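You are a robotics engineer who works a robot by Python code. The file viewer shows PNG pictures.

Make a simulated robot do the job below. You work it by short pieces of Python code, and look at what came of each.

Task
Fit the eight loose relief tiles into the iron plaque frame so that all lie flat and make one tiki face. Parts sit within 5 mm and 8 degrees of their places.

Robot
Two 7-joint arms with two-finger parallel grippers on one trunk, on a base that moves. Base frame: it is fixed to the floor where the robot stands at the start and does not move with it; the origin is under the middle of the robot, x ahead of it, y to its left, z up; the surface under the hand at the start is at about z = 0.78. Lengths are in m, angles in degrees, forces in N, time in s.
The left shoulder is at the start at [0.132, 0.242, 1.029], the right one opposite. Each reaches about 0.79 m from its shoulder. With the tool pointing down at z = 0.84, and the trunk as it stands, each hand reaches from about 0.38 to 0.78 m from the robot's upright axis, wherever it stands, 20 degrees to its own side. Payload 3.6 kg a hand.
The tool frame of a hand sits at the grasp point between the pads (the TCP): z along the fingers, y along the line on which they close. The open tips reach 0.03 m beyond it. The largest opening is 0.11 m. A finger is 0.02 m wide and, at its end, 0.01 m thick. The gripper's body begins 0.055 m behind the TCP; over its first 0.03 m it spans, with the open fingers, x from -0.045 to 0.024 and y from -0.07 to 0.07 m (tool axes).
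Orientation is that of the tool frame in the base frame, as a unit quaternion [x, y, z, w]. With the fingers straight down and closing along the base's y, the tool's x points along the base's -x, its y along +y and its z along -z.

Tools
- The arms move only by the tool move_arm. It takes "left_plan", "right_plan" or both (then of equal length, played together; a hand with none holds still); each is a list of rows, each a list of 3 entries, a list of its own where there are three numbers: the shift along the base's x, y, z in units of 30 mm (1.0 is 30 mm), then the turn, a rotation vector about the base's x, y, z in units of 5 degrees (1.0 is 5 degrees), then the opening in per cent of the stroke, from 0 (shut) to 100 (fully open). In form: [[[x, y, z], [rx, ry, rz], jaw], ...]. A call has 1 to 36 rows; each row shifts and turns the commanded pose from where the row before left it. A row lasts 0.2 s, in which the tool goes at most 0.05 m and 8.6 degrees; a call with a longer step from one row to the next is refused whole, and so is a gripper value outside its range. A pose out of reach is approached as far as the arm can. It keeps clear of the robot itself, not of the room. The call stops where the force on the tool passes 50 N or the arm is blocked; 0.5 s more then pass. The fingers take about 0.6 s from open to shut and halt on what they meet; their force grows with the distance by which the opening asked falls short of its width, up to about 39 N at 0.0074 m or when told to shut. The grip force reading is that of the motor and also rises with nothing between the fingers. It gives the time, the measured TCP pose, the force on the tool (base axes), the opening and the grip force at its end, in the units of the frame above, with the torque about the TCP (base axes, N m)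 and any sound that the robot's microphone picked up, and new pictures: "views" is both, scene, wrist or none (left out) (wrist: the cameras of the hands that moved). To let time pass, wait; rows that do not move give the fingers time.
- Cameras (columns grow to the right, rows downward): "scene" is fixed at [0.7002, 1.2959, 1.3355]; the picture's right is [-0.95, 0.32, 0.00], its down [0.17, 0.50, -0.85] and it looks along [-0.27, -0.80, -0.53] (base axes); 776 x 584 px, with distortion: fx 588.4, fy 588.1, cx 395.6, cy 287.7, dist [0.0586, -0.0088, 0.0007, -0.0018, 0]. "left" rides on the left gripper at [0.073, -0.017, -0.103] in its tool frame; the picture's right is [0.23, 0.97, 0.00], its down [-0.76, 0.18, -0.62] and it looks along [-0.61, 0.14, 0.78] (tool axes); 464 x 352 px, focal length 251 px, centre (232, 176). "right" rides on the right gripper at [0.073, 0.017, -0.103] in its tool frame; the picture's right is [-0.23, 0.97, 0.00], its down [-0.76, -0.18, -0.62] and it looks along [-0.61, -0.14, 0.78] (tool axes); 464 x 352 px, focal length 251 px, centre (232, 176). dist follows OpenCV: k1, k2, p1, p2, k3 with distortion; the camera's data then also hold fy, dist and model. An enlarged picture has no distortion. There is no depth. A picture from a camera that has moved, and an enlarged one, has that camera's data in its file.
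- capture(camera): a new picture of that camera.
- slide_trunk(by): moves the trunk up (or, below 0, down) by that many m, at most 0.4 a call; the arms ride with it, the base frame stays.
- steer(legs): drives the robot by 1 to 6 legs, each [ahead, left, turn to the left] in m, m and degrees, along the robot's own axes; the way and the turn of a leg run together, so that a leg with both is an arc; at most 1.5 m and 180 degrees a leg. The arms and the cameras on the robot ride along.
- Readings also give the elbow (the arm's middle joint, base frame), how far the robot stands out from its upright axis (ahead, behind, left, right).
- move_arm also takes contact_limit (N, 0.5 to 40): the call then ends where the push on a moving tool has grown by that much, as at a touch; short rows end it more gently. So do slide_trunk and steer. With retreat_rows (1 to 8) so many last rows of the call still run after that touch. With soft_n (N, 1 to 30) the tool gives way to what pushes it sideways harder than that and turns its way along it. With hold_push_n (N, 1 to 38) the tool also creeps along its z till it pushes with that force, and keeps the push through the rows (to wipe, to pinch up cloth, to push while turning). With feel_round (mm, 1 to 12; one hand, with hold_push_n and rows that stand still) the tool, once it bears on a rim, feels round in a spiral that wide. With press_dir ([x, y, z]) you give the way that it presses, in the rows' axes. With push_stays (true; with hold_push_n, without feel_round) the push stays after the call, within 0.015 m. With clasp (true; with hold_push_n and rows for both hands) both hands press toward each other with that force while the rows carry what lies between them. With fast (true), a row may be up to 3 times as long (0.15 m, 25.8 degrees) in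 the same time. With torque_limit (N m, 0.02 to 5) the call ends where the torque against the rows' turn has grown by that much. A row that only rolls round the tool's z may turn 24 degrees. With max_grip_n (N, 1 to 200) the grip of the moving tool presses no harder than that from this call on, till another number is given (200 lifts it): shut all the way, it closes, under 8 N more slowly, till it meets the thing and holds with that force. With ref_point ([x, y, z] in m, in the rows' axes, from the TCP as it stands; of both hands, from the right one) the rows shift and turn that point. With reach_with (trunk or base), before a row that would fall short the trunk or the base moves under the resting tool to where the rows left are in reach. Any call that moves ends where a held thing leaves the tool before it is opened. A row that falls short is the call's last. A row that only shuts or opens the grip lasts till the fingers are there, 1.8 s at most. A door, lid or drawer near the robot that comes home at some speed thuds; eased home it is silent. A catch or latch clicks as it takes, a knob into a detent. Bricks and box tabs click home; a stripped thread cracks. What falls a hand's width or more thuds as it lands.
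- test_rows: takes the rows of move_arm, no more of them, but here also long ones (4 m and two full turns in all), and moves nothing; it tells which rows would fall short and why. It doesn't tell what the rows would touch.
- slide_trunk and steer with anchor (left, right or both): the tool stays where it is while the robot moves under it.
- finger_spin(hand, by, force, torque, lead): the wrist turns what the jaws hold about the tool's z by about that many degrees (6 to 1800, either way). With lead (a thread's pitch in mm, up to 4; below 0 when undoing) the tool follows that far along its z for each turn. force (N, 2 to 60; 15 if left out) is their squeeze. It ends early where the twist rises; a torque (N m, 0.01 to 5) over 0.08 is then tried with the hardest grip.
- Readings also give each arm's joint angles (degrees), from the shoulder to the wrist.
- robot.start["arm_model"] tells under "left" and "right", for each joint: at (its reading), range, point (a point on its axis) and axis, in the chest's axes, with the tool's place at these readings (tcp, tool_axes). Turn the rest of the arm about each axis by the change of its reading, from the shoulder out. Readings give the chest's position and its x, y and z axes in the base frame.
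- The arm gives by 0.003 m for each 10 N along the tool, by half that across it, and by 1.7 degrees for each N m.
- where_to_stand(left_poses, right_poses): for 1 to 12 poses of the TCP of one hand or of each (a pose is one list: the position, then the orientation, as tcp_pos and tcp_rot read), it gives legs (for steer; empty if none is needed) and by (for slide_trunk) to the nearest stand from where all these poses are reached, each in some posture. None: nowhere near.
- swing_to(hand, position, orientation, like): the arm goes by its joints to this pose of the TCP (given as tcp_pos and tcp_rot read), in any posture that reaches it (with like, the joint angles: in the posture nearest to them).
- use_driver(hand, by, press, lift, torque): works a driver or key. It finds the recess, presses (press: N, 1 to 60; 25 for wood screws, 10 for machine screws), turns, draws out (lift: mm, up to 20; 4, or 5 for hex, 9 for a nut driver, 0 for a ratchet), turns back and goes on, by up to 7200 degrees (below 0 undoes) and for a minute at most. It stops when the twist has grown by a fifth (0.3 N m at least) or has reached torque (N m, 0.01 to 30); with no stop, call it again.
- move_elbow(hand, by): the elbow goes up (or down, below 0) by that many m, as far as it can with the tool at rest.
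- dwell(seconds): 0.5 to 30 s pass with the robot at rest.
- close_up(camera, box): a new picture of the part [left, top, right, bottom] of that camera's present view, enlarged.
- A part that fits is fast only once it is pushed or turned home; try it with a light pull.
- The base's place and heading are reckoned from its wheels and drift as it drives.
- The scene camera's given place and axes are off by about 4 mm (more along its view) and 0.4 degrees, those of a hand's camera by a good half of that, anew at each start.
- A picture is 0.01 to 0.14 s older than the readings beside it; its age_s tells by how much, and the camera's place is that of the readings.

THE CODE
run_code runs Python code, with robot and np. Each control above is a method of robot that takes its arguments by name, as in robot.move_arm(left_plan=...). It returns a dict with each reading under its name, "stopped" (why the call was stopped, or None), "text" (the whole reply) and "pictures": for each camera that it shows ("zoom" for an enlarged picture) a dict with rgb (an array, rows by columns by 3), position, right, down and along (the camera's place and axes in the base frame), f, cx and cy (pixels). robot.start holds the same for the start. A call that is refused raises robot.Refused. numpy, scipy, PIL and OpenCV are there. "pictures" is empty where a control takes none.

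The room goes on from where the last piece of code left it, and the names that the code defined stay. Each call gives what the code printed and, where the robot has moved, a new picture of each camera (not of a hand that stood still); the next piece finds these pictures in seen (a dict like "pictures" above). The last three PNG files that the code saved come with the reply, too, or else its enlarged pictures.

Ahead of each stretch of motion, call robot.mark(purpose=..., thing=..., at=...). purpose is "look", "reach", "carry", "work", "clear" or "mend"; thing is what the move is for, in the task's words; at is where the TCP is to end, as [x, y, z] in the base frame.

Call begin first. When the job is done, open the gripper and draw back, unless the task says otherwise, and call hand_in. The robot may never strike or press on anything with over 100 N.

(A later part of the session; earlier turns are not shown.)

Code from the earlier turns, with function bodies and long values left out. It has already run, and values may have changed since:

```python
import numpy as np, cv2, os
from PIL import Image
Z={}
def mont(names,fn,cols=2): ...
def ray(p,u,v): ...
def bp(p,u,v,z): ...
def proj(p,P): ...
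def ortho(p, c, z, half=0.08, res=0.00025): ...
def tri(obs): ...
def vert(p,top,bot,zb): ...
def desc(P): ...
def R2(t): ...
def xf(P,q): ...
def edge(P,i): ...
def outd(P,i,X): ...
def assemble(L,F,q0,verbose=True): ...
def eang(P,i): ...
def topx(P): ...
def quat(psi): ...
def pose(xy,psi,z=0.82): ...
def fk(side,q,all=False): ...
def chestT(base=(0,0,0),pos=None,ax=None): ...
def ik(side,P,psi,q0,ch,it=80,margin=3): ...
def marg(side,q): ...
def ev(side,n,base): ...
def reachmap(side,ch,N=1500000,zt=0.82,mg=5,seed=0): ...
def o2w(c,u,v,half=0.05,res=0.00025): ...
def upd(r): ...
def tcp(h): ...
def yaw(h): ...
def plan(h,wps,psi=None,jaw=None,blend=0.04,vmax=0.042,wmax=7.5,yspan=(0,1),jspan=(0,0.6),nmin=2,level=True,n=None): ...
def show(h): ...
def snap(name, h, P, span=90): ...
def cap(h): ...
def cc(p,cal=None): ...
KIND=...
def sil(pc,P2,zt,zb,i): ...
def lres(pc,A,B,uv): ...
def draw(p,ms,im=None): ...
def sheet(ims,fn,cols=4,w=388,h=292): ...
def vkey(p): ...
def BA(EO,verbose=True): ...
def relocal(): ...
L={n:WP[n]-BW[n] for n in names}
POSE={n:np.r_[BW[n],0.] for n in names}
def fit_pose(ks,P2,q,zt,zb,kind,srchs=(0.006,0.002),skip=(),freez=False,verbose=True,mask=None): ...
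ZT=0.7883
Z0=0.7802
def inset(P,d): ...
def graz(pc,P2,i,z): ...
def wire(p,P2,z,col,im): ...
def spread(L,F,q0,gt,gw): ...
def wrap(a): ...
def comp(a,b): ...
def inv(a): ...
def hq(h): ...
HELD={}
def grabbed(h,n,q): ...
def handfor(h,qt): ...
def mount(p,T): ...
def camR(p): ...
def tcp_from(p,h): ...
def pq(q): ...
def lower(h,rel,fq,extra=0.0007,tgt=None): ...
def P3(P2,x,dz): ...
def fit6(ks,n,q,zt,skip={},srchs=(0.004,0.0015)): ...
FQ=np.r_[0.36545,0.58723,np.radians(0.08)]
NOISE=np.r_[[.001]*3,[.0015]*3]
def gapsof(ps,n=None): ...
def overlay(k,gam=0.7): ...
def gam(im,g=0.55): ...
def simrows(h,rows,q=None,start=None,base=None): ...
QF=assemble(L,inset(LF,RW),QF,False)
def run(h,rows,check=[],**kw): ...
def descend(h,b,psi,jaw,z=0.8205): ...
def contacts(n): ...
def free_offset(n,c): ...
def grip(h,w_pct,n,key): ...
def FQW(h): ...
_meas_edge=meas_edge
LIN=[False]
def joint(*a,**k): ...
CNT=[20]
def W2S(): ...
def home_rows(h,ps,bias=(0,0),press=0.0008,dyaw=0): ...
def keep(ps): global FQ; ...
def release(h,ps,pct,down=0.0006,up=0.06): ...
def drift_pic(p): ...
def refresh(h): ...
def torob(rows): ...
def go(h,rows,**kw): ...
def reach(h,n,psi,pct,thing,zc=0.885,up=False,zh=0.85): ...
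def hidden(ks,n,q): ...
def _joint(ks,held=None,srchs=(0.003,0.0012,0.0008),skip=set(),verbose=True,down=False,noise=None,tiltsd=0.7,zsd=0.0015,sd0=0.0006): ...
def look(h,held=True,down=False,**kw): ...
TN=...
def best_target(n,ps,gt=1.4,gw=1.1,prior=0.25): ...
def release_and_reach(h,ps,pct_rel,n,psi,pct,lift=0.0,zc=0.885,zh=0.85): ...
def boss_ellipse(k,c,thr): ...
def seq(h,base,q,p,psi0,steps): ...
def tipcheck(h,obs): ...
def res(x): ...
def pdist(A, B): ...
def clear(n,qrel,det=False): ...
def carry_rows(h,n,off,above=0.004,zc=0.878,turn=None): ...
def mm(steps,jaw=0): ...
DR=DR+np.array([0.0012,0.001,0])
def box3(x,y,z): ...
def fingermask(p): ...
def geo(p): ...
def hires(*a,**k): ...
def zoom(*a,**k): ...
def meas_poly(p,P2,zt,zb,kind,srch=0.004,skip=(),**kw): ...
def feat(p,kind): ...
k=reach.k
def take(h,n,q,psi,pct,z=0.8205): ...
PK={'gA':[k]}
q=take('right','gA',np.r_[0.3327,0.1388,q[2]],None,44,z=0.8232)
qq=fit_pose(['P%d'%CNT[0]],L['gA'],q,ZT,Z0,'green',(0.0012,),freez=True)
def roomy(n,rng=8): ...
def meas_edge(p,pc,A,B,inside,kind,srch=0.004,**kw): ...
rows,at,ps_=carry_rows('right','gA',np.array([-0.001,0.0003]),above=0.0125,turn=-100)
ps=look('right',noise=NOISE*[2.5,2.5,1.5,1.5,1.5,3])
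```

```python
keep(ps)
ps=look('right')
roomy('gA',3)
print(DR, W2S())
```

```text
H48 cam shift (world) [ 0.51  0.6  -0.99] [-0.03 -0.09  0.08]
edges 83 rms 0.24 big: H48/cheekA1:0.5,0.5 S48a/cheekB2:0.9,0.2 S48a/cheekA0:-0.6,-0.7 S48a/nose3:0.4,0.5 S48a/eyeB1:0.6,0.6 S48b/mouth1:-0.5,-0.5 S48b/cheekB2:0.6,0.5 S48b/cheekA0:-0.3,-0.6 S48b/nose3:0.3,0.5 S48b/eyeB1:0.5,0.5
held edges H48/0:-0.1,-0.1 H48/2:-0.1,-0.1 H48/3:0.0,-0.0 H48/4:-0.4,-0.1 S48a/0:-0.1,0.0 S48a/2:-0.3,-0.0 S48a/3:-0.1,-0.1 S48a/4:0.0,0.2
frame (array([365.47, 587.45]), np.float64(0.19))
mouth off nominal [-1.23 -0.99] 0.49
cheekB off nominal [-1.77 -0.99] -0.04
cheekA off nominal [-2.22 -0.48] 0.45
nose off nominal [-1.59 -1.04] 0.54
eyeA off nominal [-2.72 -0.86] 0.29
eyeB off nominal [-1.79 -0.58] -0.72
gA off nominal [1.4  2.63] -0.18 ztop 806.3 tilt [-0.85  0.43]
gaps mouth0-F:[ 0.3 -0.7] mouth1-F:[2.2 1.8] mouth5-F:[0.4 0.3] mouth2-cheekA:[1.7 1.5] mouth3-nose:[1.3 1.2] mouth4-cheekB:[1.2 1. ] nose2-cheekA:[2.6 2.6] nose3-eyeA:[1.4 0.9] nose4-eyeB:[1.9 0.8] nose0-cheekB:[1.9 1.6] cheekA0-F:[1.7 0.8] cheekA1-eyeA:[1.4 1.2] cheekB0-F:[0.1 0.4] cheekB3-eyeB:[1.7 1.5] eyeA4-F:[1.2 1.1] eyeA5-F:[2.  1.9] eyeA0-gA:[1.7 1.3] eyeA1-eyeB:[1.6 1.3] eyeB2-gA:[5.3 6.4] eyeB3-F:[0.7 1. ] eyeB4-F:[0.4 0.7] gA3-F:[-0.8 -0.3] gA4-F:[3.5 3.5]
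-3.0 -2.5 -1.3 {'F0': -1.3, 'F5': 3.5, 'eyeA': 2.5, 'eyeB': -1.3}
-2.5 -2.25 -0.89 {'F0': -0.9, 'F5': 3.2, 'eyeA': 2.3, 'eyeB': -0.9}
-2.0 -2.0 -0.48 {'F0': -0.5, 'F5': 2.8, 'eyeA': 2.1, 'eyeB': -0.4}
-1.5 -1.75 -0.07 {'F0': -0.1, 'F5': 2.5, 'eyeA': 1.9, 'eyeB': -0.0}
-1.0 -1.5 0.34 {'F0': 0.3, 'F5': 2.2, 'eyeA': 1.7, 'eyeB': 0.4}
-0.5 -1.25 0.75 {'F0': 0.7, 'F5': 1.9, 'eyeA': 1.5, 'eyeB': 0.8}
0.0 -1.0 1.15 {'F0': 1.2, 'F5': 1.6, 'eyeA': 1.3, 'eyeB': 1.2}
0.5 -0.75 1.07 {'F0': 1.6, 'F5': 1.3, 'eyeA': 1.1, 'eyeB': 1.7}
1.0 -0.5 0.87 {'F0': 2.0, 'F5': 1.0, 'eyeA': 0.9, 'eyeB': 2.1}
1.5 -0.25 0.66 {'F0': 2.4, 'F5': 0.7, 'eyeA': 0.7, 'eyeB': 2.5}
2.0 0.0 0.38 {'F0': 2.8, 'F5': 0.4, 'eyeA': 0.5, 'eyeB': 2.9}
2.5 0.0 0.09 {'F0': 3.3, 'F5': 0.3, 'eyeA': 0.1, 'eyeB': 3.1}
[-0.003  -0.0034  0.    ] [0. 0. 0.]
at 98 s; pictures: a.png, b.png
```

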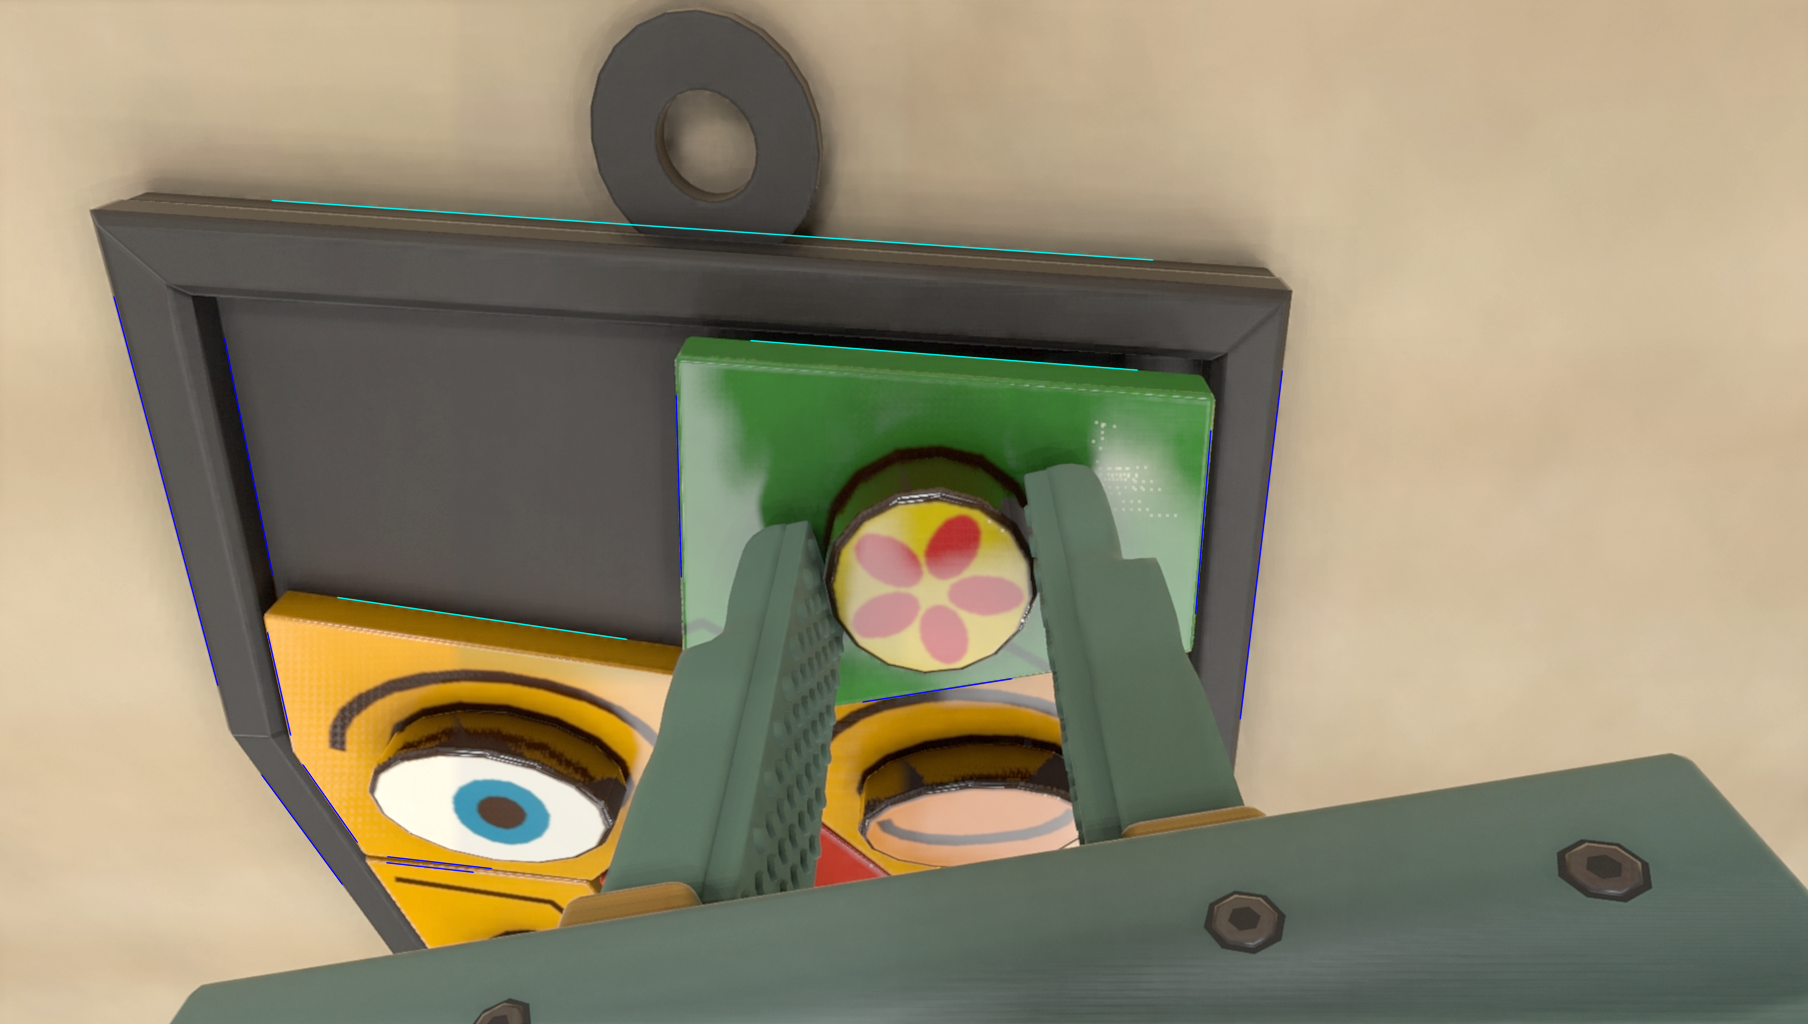

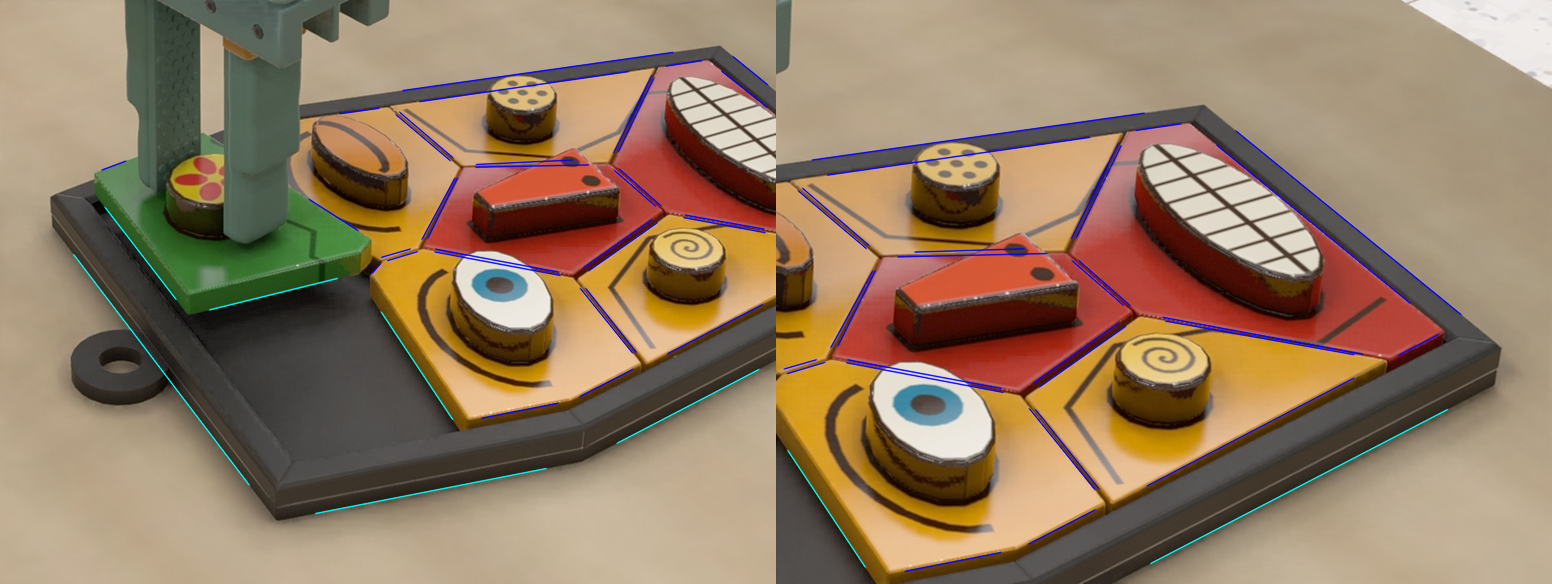

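```python
p0,_=tcp('right')
robot.mark(purpose='carry',thing=TN['gA'],at=[float(p0[0]-0.0024),float(p0[1]-0.003),float(p0[2]-0.0123)])
r=go('right',mm([(-1.3,-1.3,-0.8,0.1),(-1.1,-1.1,-1.4,0.1),(0,0,-2.0),(0,0,-2.5),(0,0,-2.5),(0,-0.3,-1.7),(0,-0.3,-1.2),(0,0,-0.3)]),contact_limit=6)
print(r['stopped']); print(r['text'][:900])
ps=look('right',down=True,noise=NOISE*[2.5,2.5,1.5,1.5,1.5,3])
```

```text
8 rows ["right joints allow a turn about the tool's z of: [180.0, -180.0]"] elbow [0.3151, 0.3093, 1.0369]
right pos [0.44668, 0.55994, 0.82885] ypr [-1.5592e+02  6.0000e-02 -9.0000e-02] F [1.1, 0.3, -0.1] w 0.0309 gf 22.8 q [109.7, 1.4, -94.3, 69.8, -119.9, 104.4, 11.4] chest [-0.0149, 0.5258, 1.0355]
None
clock: 99.7
left_tcp_pos: [0.3052, 0.9522, 0.96]
left_tcp_rot: [0.718, 0.696, -0.002, 0.0]
left_ft_force: [0.1, -0.4, 1.4]
left_wrist_torque: [0.02, -0.01, 0.0]
left_grip_width: 0.044
left_grip_force: 0.0
left_joint angles: [-13.7, 98.0, 50.7, 114.9, 151.8, -130.6, -12.4]
left_elbow: [0.055, 1.0734, 1.0753]
right_tcp_pos: [0.4501, 0.5635, 0.8286]
right_tcp_rot: [0.978, 0.209, 0.001, -0.002]
right_ft_force: [1.1, 0.3, -0.1]
right_wrist_torque: [0.0, -0.06, 0.01]
right_grip_width: 0.0309
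right_grip_force: 22.8
right_joint angles: [109.7, 1.4, -94.3, 69.8, -119.9, 104.4, 11.4]
right_elbow: [0.3151, 0.3093, 1.0369]
right joints allow a turn about the tool's z of: [180.0, -180.0]
trunk travel left (down, up): [-0.15, 0.613]
robot x, y, heading: [-0.1283, 0.5284, -0.1]
stands out: [0.677, 0.275, 0.615, 0.298]
chest position: [-0.0149, 0.5258, 1.0355]
chest axes: [[0.9495, -0.0003, -0.3139], [0
H49 cam shift (world) [ 0.61  0.9  -0.68] [-0.02 -0.17  0.25]
edges 83 rms 0.26 big: H49/eyeB2:0.5,0.2 H49/gA4:-0.5,-0.3 S49a/cheekB2:1.0,0.3 S49a/cheekB3:-0.0,0.5 S49a/cheekA0:-0.6,-0.7 S49a/nose3:0.4,0.5 S49a/eyeB1:0.5,0.7 S49a/gA1:-0.7,-0.4 S49a/gA3:0.0,-0.6 S49b/mouth1:-0.5,-0.5 S49b/cheekB2:0.7,0.4 S49b/cheekA0:-0.3,-0.6 S49b/eyeB1:0.4,0.6
held edges H49/0:-0.1,-0.1 H49/2:-0.1,-0.1 H49/3:-0.2,-0.4 H49/4:-0.5,-0.3 S49a/0:0.0,-0.0 S49a/1:-0.7,-0.4 S49a/2:-0.2,-0.0 S49a/3:0.0,-0.6 S49a/4:0.0,0.2
frame (array([365.46, 587.37]), np.float64(0.12))
mouth off nominal [-1.21 -1.01] 0.57
cheekB off nominal [-1.75 -0.99] -0.09
cheekA off nominal [-2.23 -0.46] 0.49
nose off nominal [-1.62 -0.97] 0.44
eyeA off nominal [-2.77 -0.78] 0.29
eyeB off nominal [-1.94 -0.45] -0.93
gA off nominal [-2.5 -0.6] -0.3 ztop 794.9 tilt [-0.89  0.06]
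gaps mouth0-F:[ 0.4 -0.8] mouth1-F:[2.2 1.9] mouth5-F:[0.4 0.2] mouth2-cheekA:[1.8 1.5] mouth3-nose:[1.3 1.1] mouth4-cheekB:[1.2 0.9] nose2-cheekA:[2.5 2.6] nose3-eyeA:[1.4 0.9] nose4-eyeB:[1.9 0.7] nose0-cheekB:[2.  1.7] cheekA0-F:[1.7 0.8] cheekA1-eyeA:[1.4 1.2] cheekB0-F:[0.  0.4] cheekB3-eyeB:[1.6 1.3] eyeA4-F:[1.1 1. ] eyeA5-F:[2.  1.8] eyeA0-gA:[1.8 1.4] eyeA1-eyeB:[1.6 1.2] eyeB2-gA:[0.5 1.7] eyeB3-F:[0.8 1.2] eyeB4-F:[0.5 0.9] gA3-F:[3.4 4. ] gA4-F:[1.4 1.5]
at 100 s; pictures: scene, right, a.png, b.png
```

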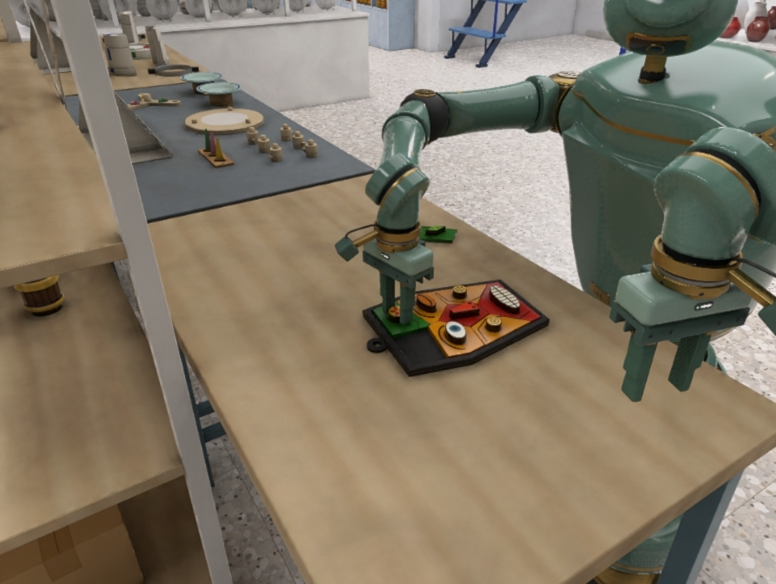

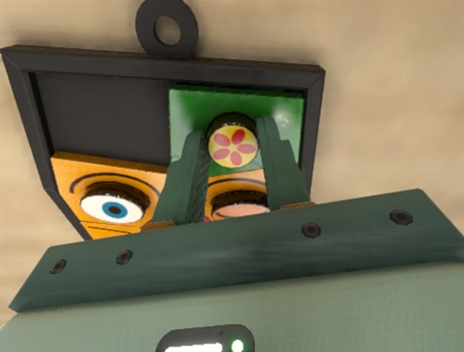

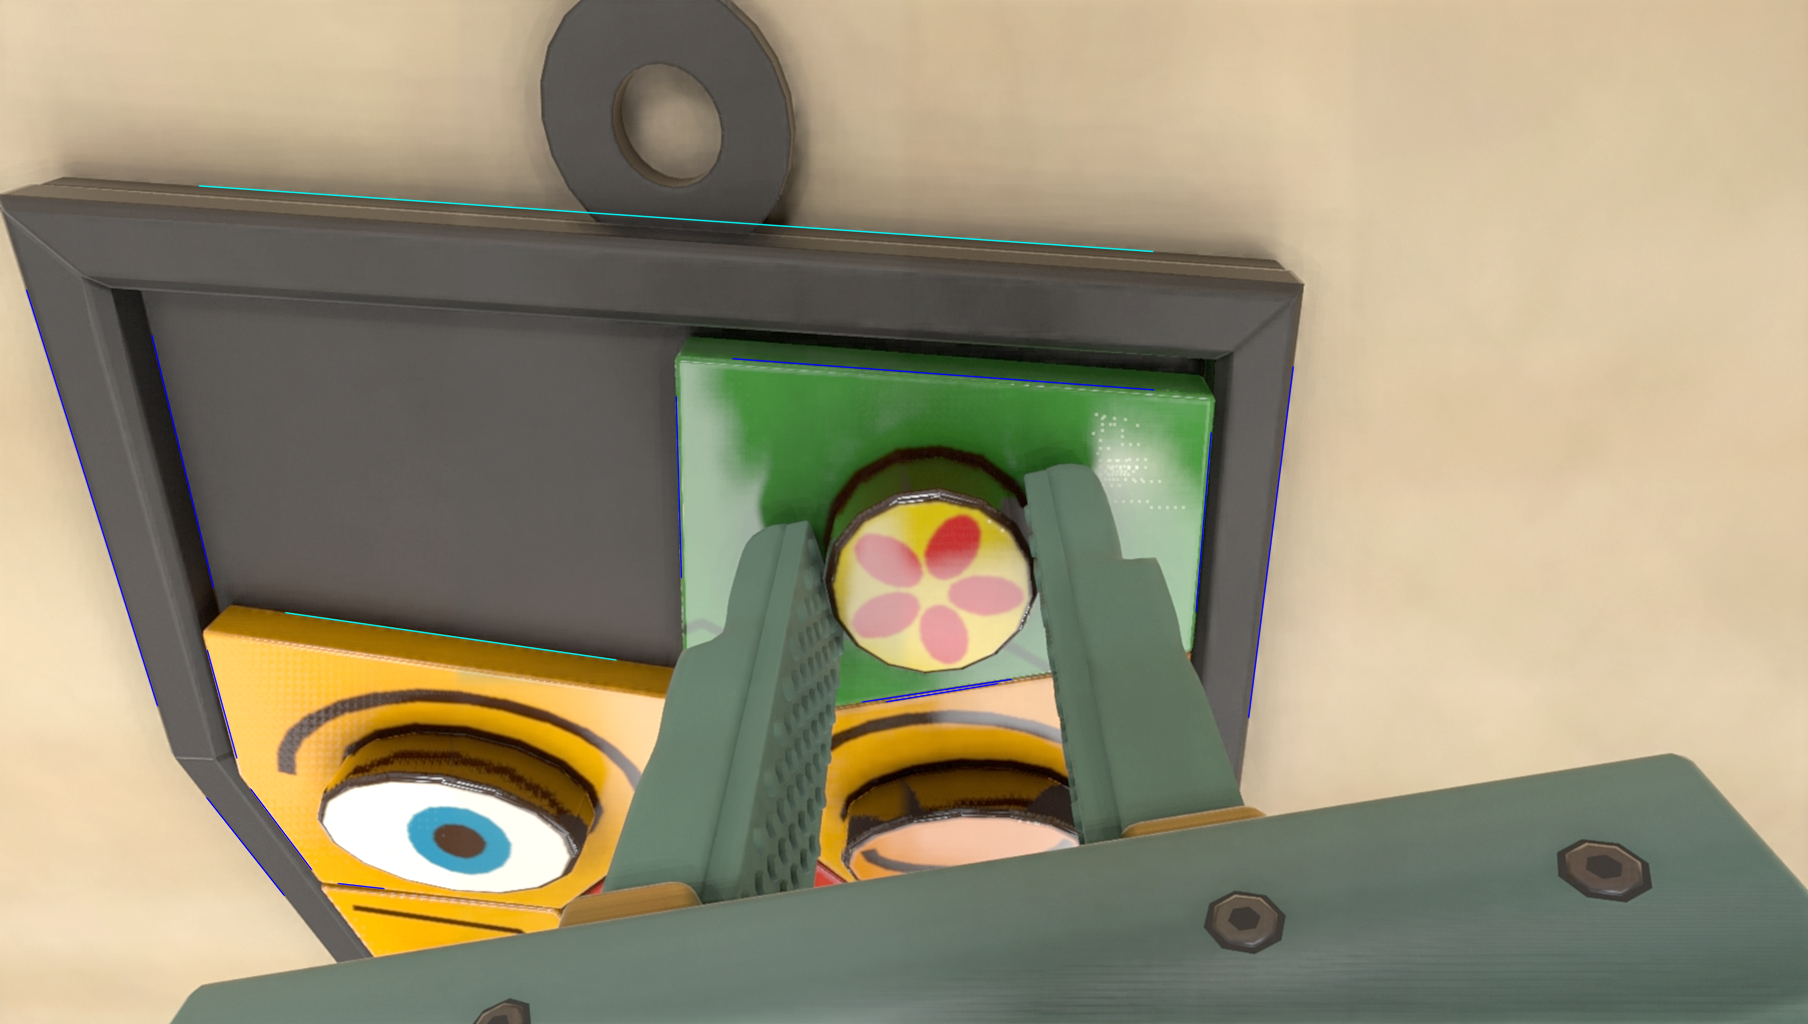

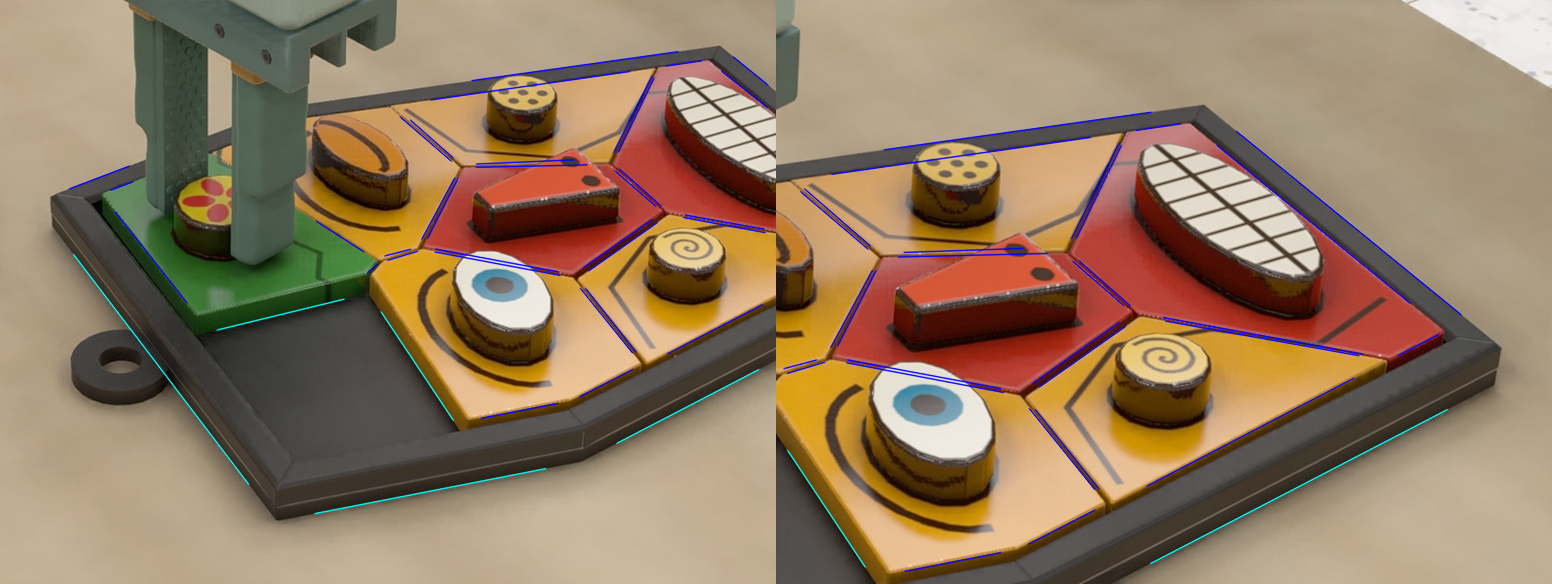

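```python
keep(ps); p0,_=tcp('right')
robot.mark(purpose='carry',thing=TN['gA'],at=[float(p0[0]+0.0016),float(p0[1]-0.0005),float(p0[2]-0.001)])
r=go('right',mm([(0.9,-0.3,-0.4,0.1),(0.7,-0.2,-0.6,0.1)]),contact_limit=6)
print(r['stopped'])
ps=look('right',down=True,noise=NOISE*[2.5,2.5,1.5,1.5,1.5,3])
```

```text
2 rows ["right joints allow a turn about the tool's z of: [180.0, -180.0]"] elbow [0.3155, 0.3059, 1.0386]
right pos [0.44678, 0.55992, 0.82874] ypr [-1.5545e+02  9.0000e-02 -1.9000e-01] F [-1.4, 1.6, 4.6] w 0.0309 gf 23.0 q [109.7, 1.2, -94.4, 69.2, -119.7, 104.3, 10.5] chest [-0.0154, 0.5258, 1.0356]
None
H50 cam shift (world) [ 1.37  0.72 -0.62] [-0.01 -0.15  0.28]
edges 84 rms 0.25 big: H50/eyeB2:0.5,0.3 H50/gA4:-0.5,-0.3 S50a/cheekB2:1.0,0.2 S50a/cheekA0:-0.6,-0.7 S50a/nose3:0.4,0.5 S50a/eyeB1:0.5,0.7 S50a/gA3:-0.0,-0.6 S50b/mouth1:-0.5,-0.5 S50b/cheekB2:0.7,0.3 S50b/cheekA0:-0.3,-0.6 S50b/eyeB1:0.4,0.5
held edges H50/0:-0.1,0.0 H50/2:-0.1,-0.1 H50/3:-0.2,-0.4 H50/4:-0.5,-0.3 S50a/0:-0.1,-0.0 S50a/1:-0.2,-0.2 S50a/2:-0.2,-0.0 S50a/3:-0.0,-0.6 S50a/4:0.0,0.2
frame (array([365.44, 587.36]), np.float64(0.11))
mouth off nominal [-1.2  -1.03] 0.59
cheekB off nominal [-1.77 -1.  ] -0.09
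cheekA off nominal [-2.22 -0.46] 0.52
nose off nominal [-1.59 -0.96] 0.48
eyeA off nominal [-2.76 -0.79] 0.3
eyeB off nominal [-1.91 -0.47] -1.02
gA off nominal [-1.59 -0.75] 0.21 ztop 794.9 tilt [-0.86  0.14]
gaps mouth0-F:[ 0.5 -0.8] mouth1-F:[2.3 1.9] mouth5-F:[0.4 0.2] mouth2-cheekA:[1.8 1.5] mouth3-nose:[1.3 1.1] mouth4-cheekB:[1.2 0.8] nose2-cheekA:[2.5 2.6] nose3-eyeA:[1.3 0.9] nose4-eyeB:[2.  0.6] nose0-cheekB:[2.  1.7] cheekA0-F:[1.8 0.8] cheekA1-eyeA:[1.4 1.2] cheekB0-F:[0.  0.4] cheekB3-eyeB:[1.7 1.3] eyeA4-F:[1.2 1. ] eyeA5-F:[2.  1.8] eyeA0-gA:[2.5 2.2] eyeA1-eyeB:[1.7 1.2] eyeB2-gA:[0.8 2.9] eyeB3-F:[0.7 1.2] eyeB4-F:[0.4 0.9] gA3-F:[2.8 2.8] gA4-F:[1.2 0.9]
at 101 s; pictures: scene, a.png, b.png
```

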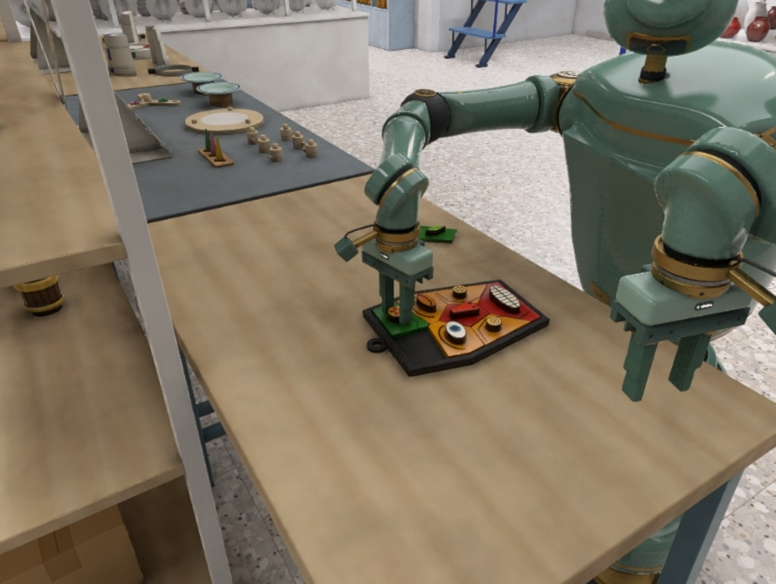

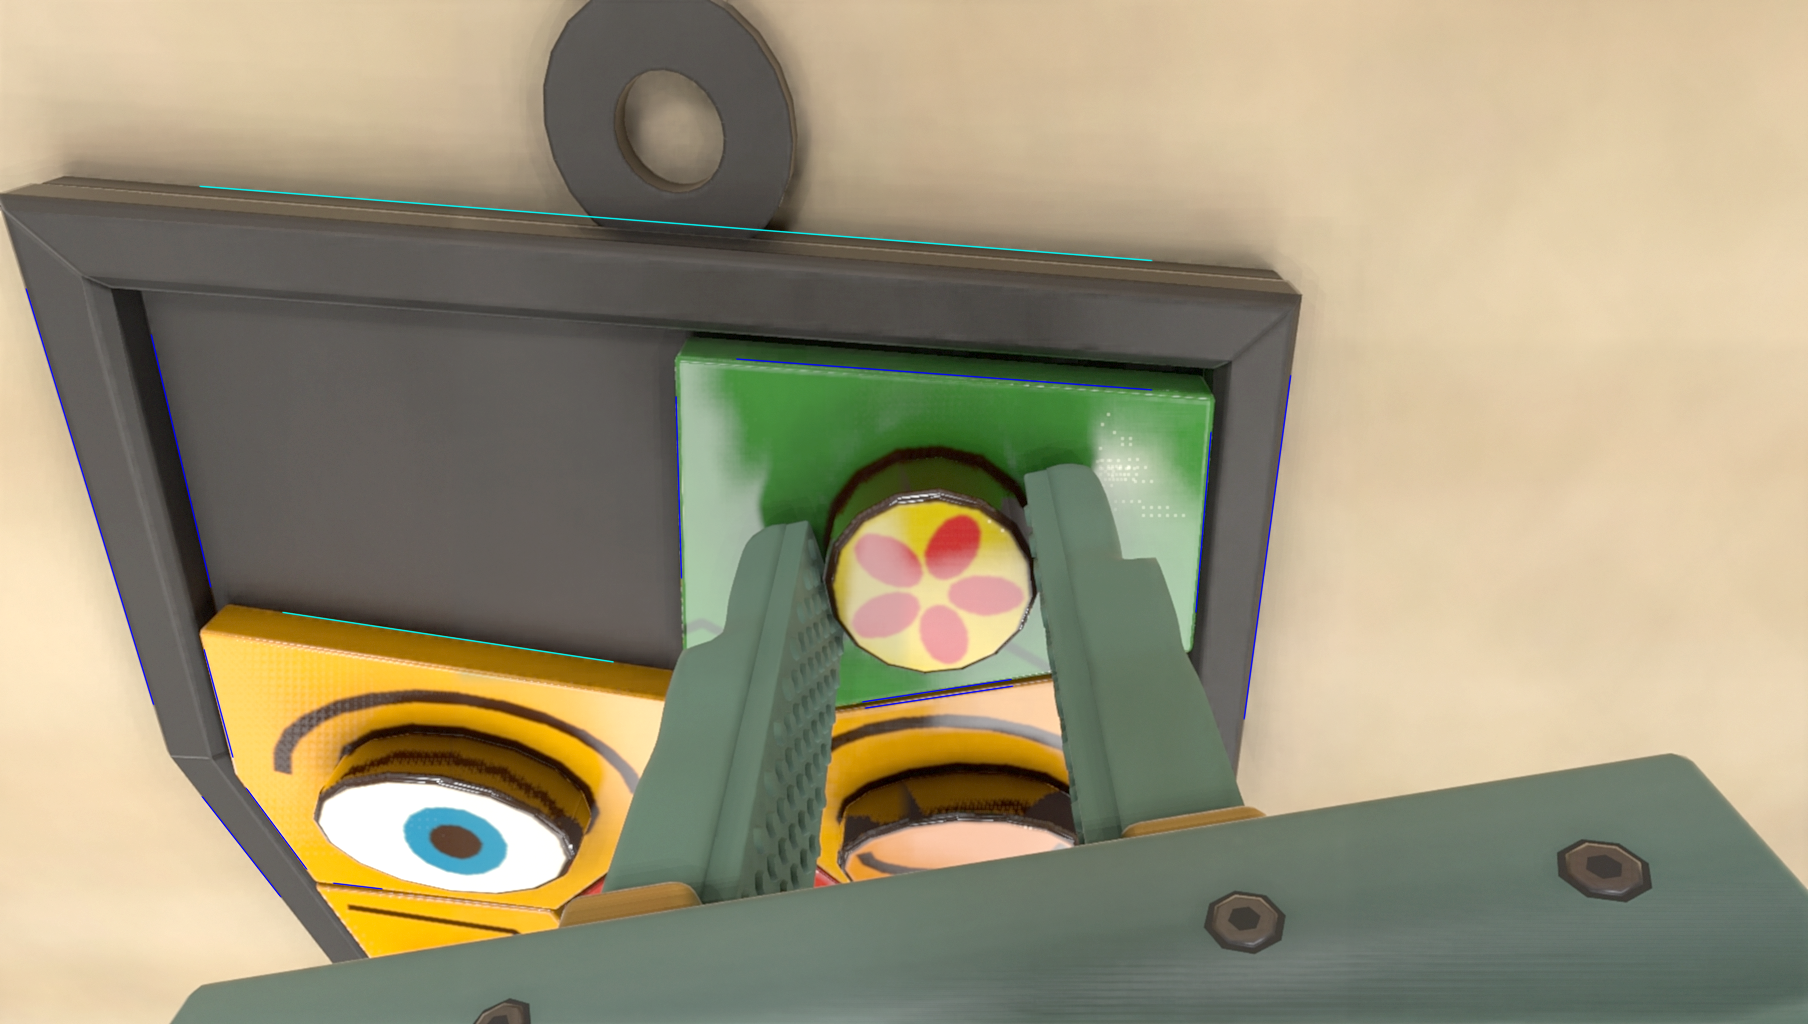

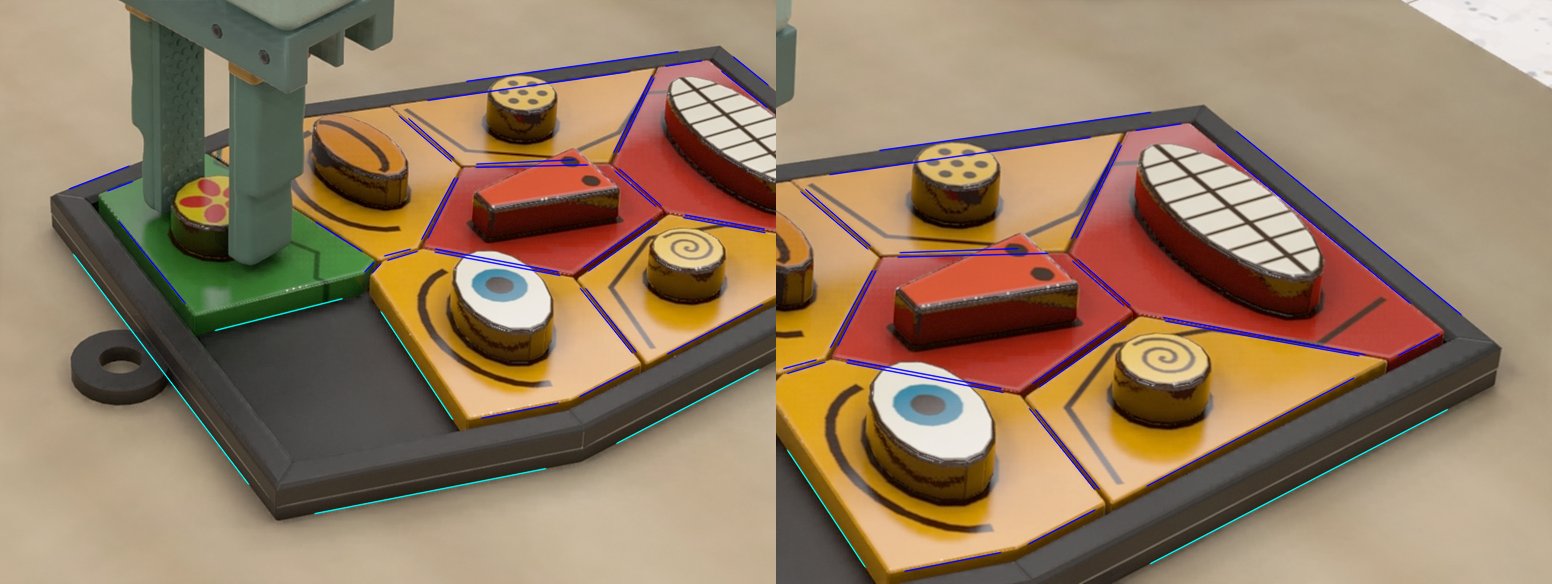

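```python
print(POSE['gB'], yaw('right'))
q=release_and_reach('right',ps,41,'gB',-156,33)
print(pq(q))
```

```text
[0.27222212 0.28851011 0.        ] [-1.55445630e+02  9.36690117e-02 -1.86523079e-01]
1 rows ['left_mean force: [0.38, -0.09, 0.31]', 'right_mean force: [-0.23, -0.19, -0.43]', "right joints allow a turn about the tool's z of: [180.0, -180.0]"] elbow [0.3155, 0.3059, 1.0386]
right pos [0.44947, 0.55979, 0.8287] ypr [-1.5543e+02 -2.0000e-02 -2.3000e-01] F [0.4, -0.7, 0.9] w 0.0451 gf 0.0 q [109.7, 1.2, -94.4, 69.1, -119.7, 104.4, 10.4] chest [-0.0149, 0.5257, 1.0355]
every row is in reach (array([ 110.,   63.,  -97.,  138., -126.,  104.,   18.]), np.float64(0.0), array([0.17 , 0.019, 1.031]), np.float64(1.031))
12 rows ["right joints allow a turn about the tool's z of: [190.0, -190.0]"] elbow [0.1715, 0.0204, 1.0454]
right pos [0.27272, 0.28831, 0.84709] ypr [-155.95   -0.35    0.2 ] F [0.7, 0.2, 0.7] w 0.0358 gf 0.2 q [114.4, 62.4, -95.0, 137.5, -121.9, 107.5, 16.6] chest [-0.015, 0.5256, 1.0355]
fit [273.67 286.92] 0.22 dz 0.00 [(0, 75, [-0.34, -0.55]), (1, 24, [-0.08, -0.05]), (2, 103, [-0.08, -0.24]), (3, 83, [-0.06, -0.07])]
expected (array([272.22, 288.51]), np.float64(0.0))
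(array([273.67, 286.92]), np.float64(0.22))
at 104 s; pictures: scene, right, a.png
```

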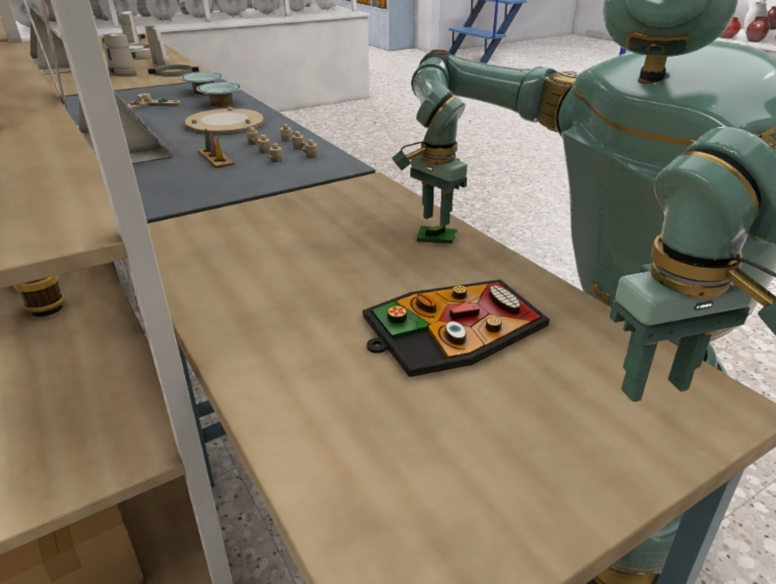

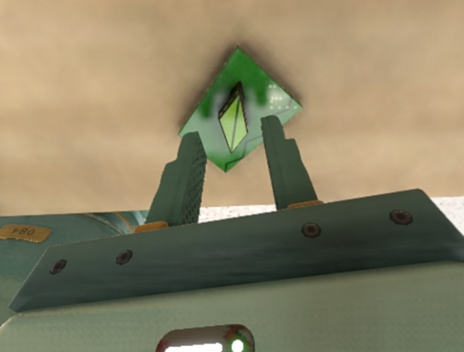

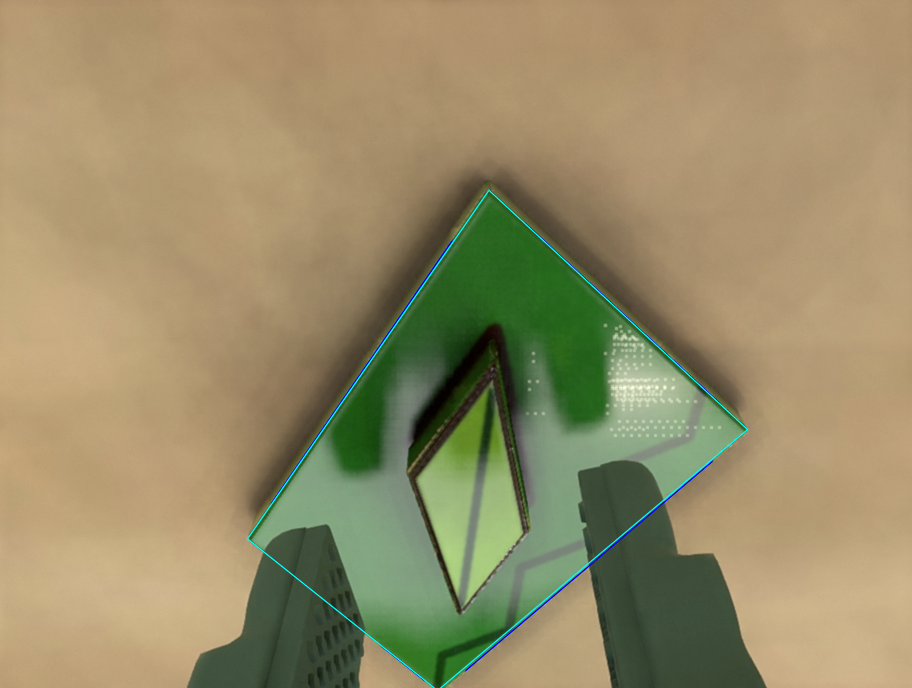

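```python
k=reach.k
C=cc(Z[k]) if True else None
pts=[(495,365),(407,473),(459,616),(530,531)]
B=np.array([bp(C,u,v,0.802)[:2] for u,v in pts]); print((B*1000).round(1), B.mean(0)*1000)
for i in range(4):
    d=B[(i+1)%4]-B[i]; print(round(np.linalg.norm(d)*1000,1), round(np.degrees(np.arctan2(d[1],d[0])),1))
print(q, hq('right'))
```

```text
[[296.7 287.3]
 [276.9 297.5]
 [251.5 284.1]
 [270.4 275.6]] [273.88795561 286.12152483]
22.3 152.7
28.8 -152.3
20.8 -24.1
28.8 23.9
[0.2736737  0.28691744 0.0038745 ] [ 0.27258679  0.28813103 -2.72180165]
at 104 s; pictures: none, as the robot has not moved
```

```python
q2=take('right','gB',q,-155.2,33,z=0.8228)
qq=fit_pose(['P%d'%CNT[0]],L['gB'],q2,ZT,Z0,KIND['gB'],(0.003,0.001),freez=True)
print(qq, HELD['right'], hq('right'), tcp('right')[0])
```

```text
descend [  1.1  -1.2 -24.3] 0.7
4 rows ["right joints allow a turn about the tool's z of: [180.0, -200.0]"] elbow [0.173, 0.0218, 1.0366]
right pos [0.27187, 0.28703, 0.82359] ypr [-1.5554e+02 -3.0000e-02  5.0000e-01] F [0.9, 0.2, 0.1] w 0.0358 gf 0.1 q [111.0, 62.3, -96.9, 137.8, -125.7, 104.6, 18.0] chest [-0.015, 0.5255, 1.0355]
fit [272.51 286.21] -0.01 dz 0.00 [(0, 65, [-0.59, -0.92]), (1, 21, [-0.23, -0.25]), (2, 75, [0.01, -0.23]), (3, 83, [-0.11, -0.24])]
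centre error 0.8 244
1 rows ['left_mean force: [0.0, 0.04, -0.01]', 'right_mean force: [0.06, 0.15, 0.83]', "right joints allow a turn about the tool's z of: [180.0, -200.0]"] elbow [0.1726, 0.0229, 1.0338]
right pos [0.27245, 0.28849, 0.82295] ypr [-1.5554e+02  4.0000e-02  3.1000e-01] F [-1.5, 0.5, 1.5] w 0.0175 gf 22.2 q [110.9, 62.5, -96.7, 137.6, -125.5, 104.4, 17.8] chest [-0.0151, 0.5257, 1.0355]
fit [273.22 287.91] 0.74 dz 0.00 [(0, 57, [-0.32, -0.42]), (2, 103, [-0.12, -0.19]), (3, 83, [-0.04, 0.01])]
rel [-0.4  0.7] 156.3 dz 0.03464999999999996
fit [273.61 288.13] 0.8 dz 1.37 [(0, 57, [0.05, -0.06]), (2, 103, [-0.01, 0.01]), (3, 83, [-0.05, 0.05])]
[0.27361105 0.28813262 0.01391187] {'n': 'gB', 'rel': array([-4.3959240e-04,  6.7587854e-04,  2.7274369e+00]), 'dz': np.float64(0.03464999999999996)} [ 0.27254335  0.28834353 -2.71460372] [0.27245 0.28849 0.82295]
at 108 s; pictures: scene, right, b.png, a.png
```

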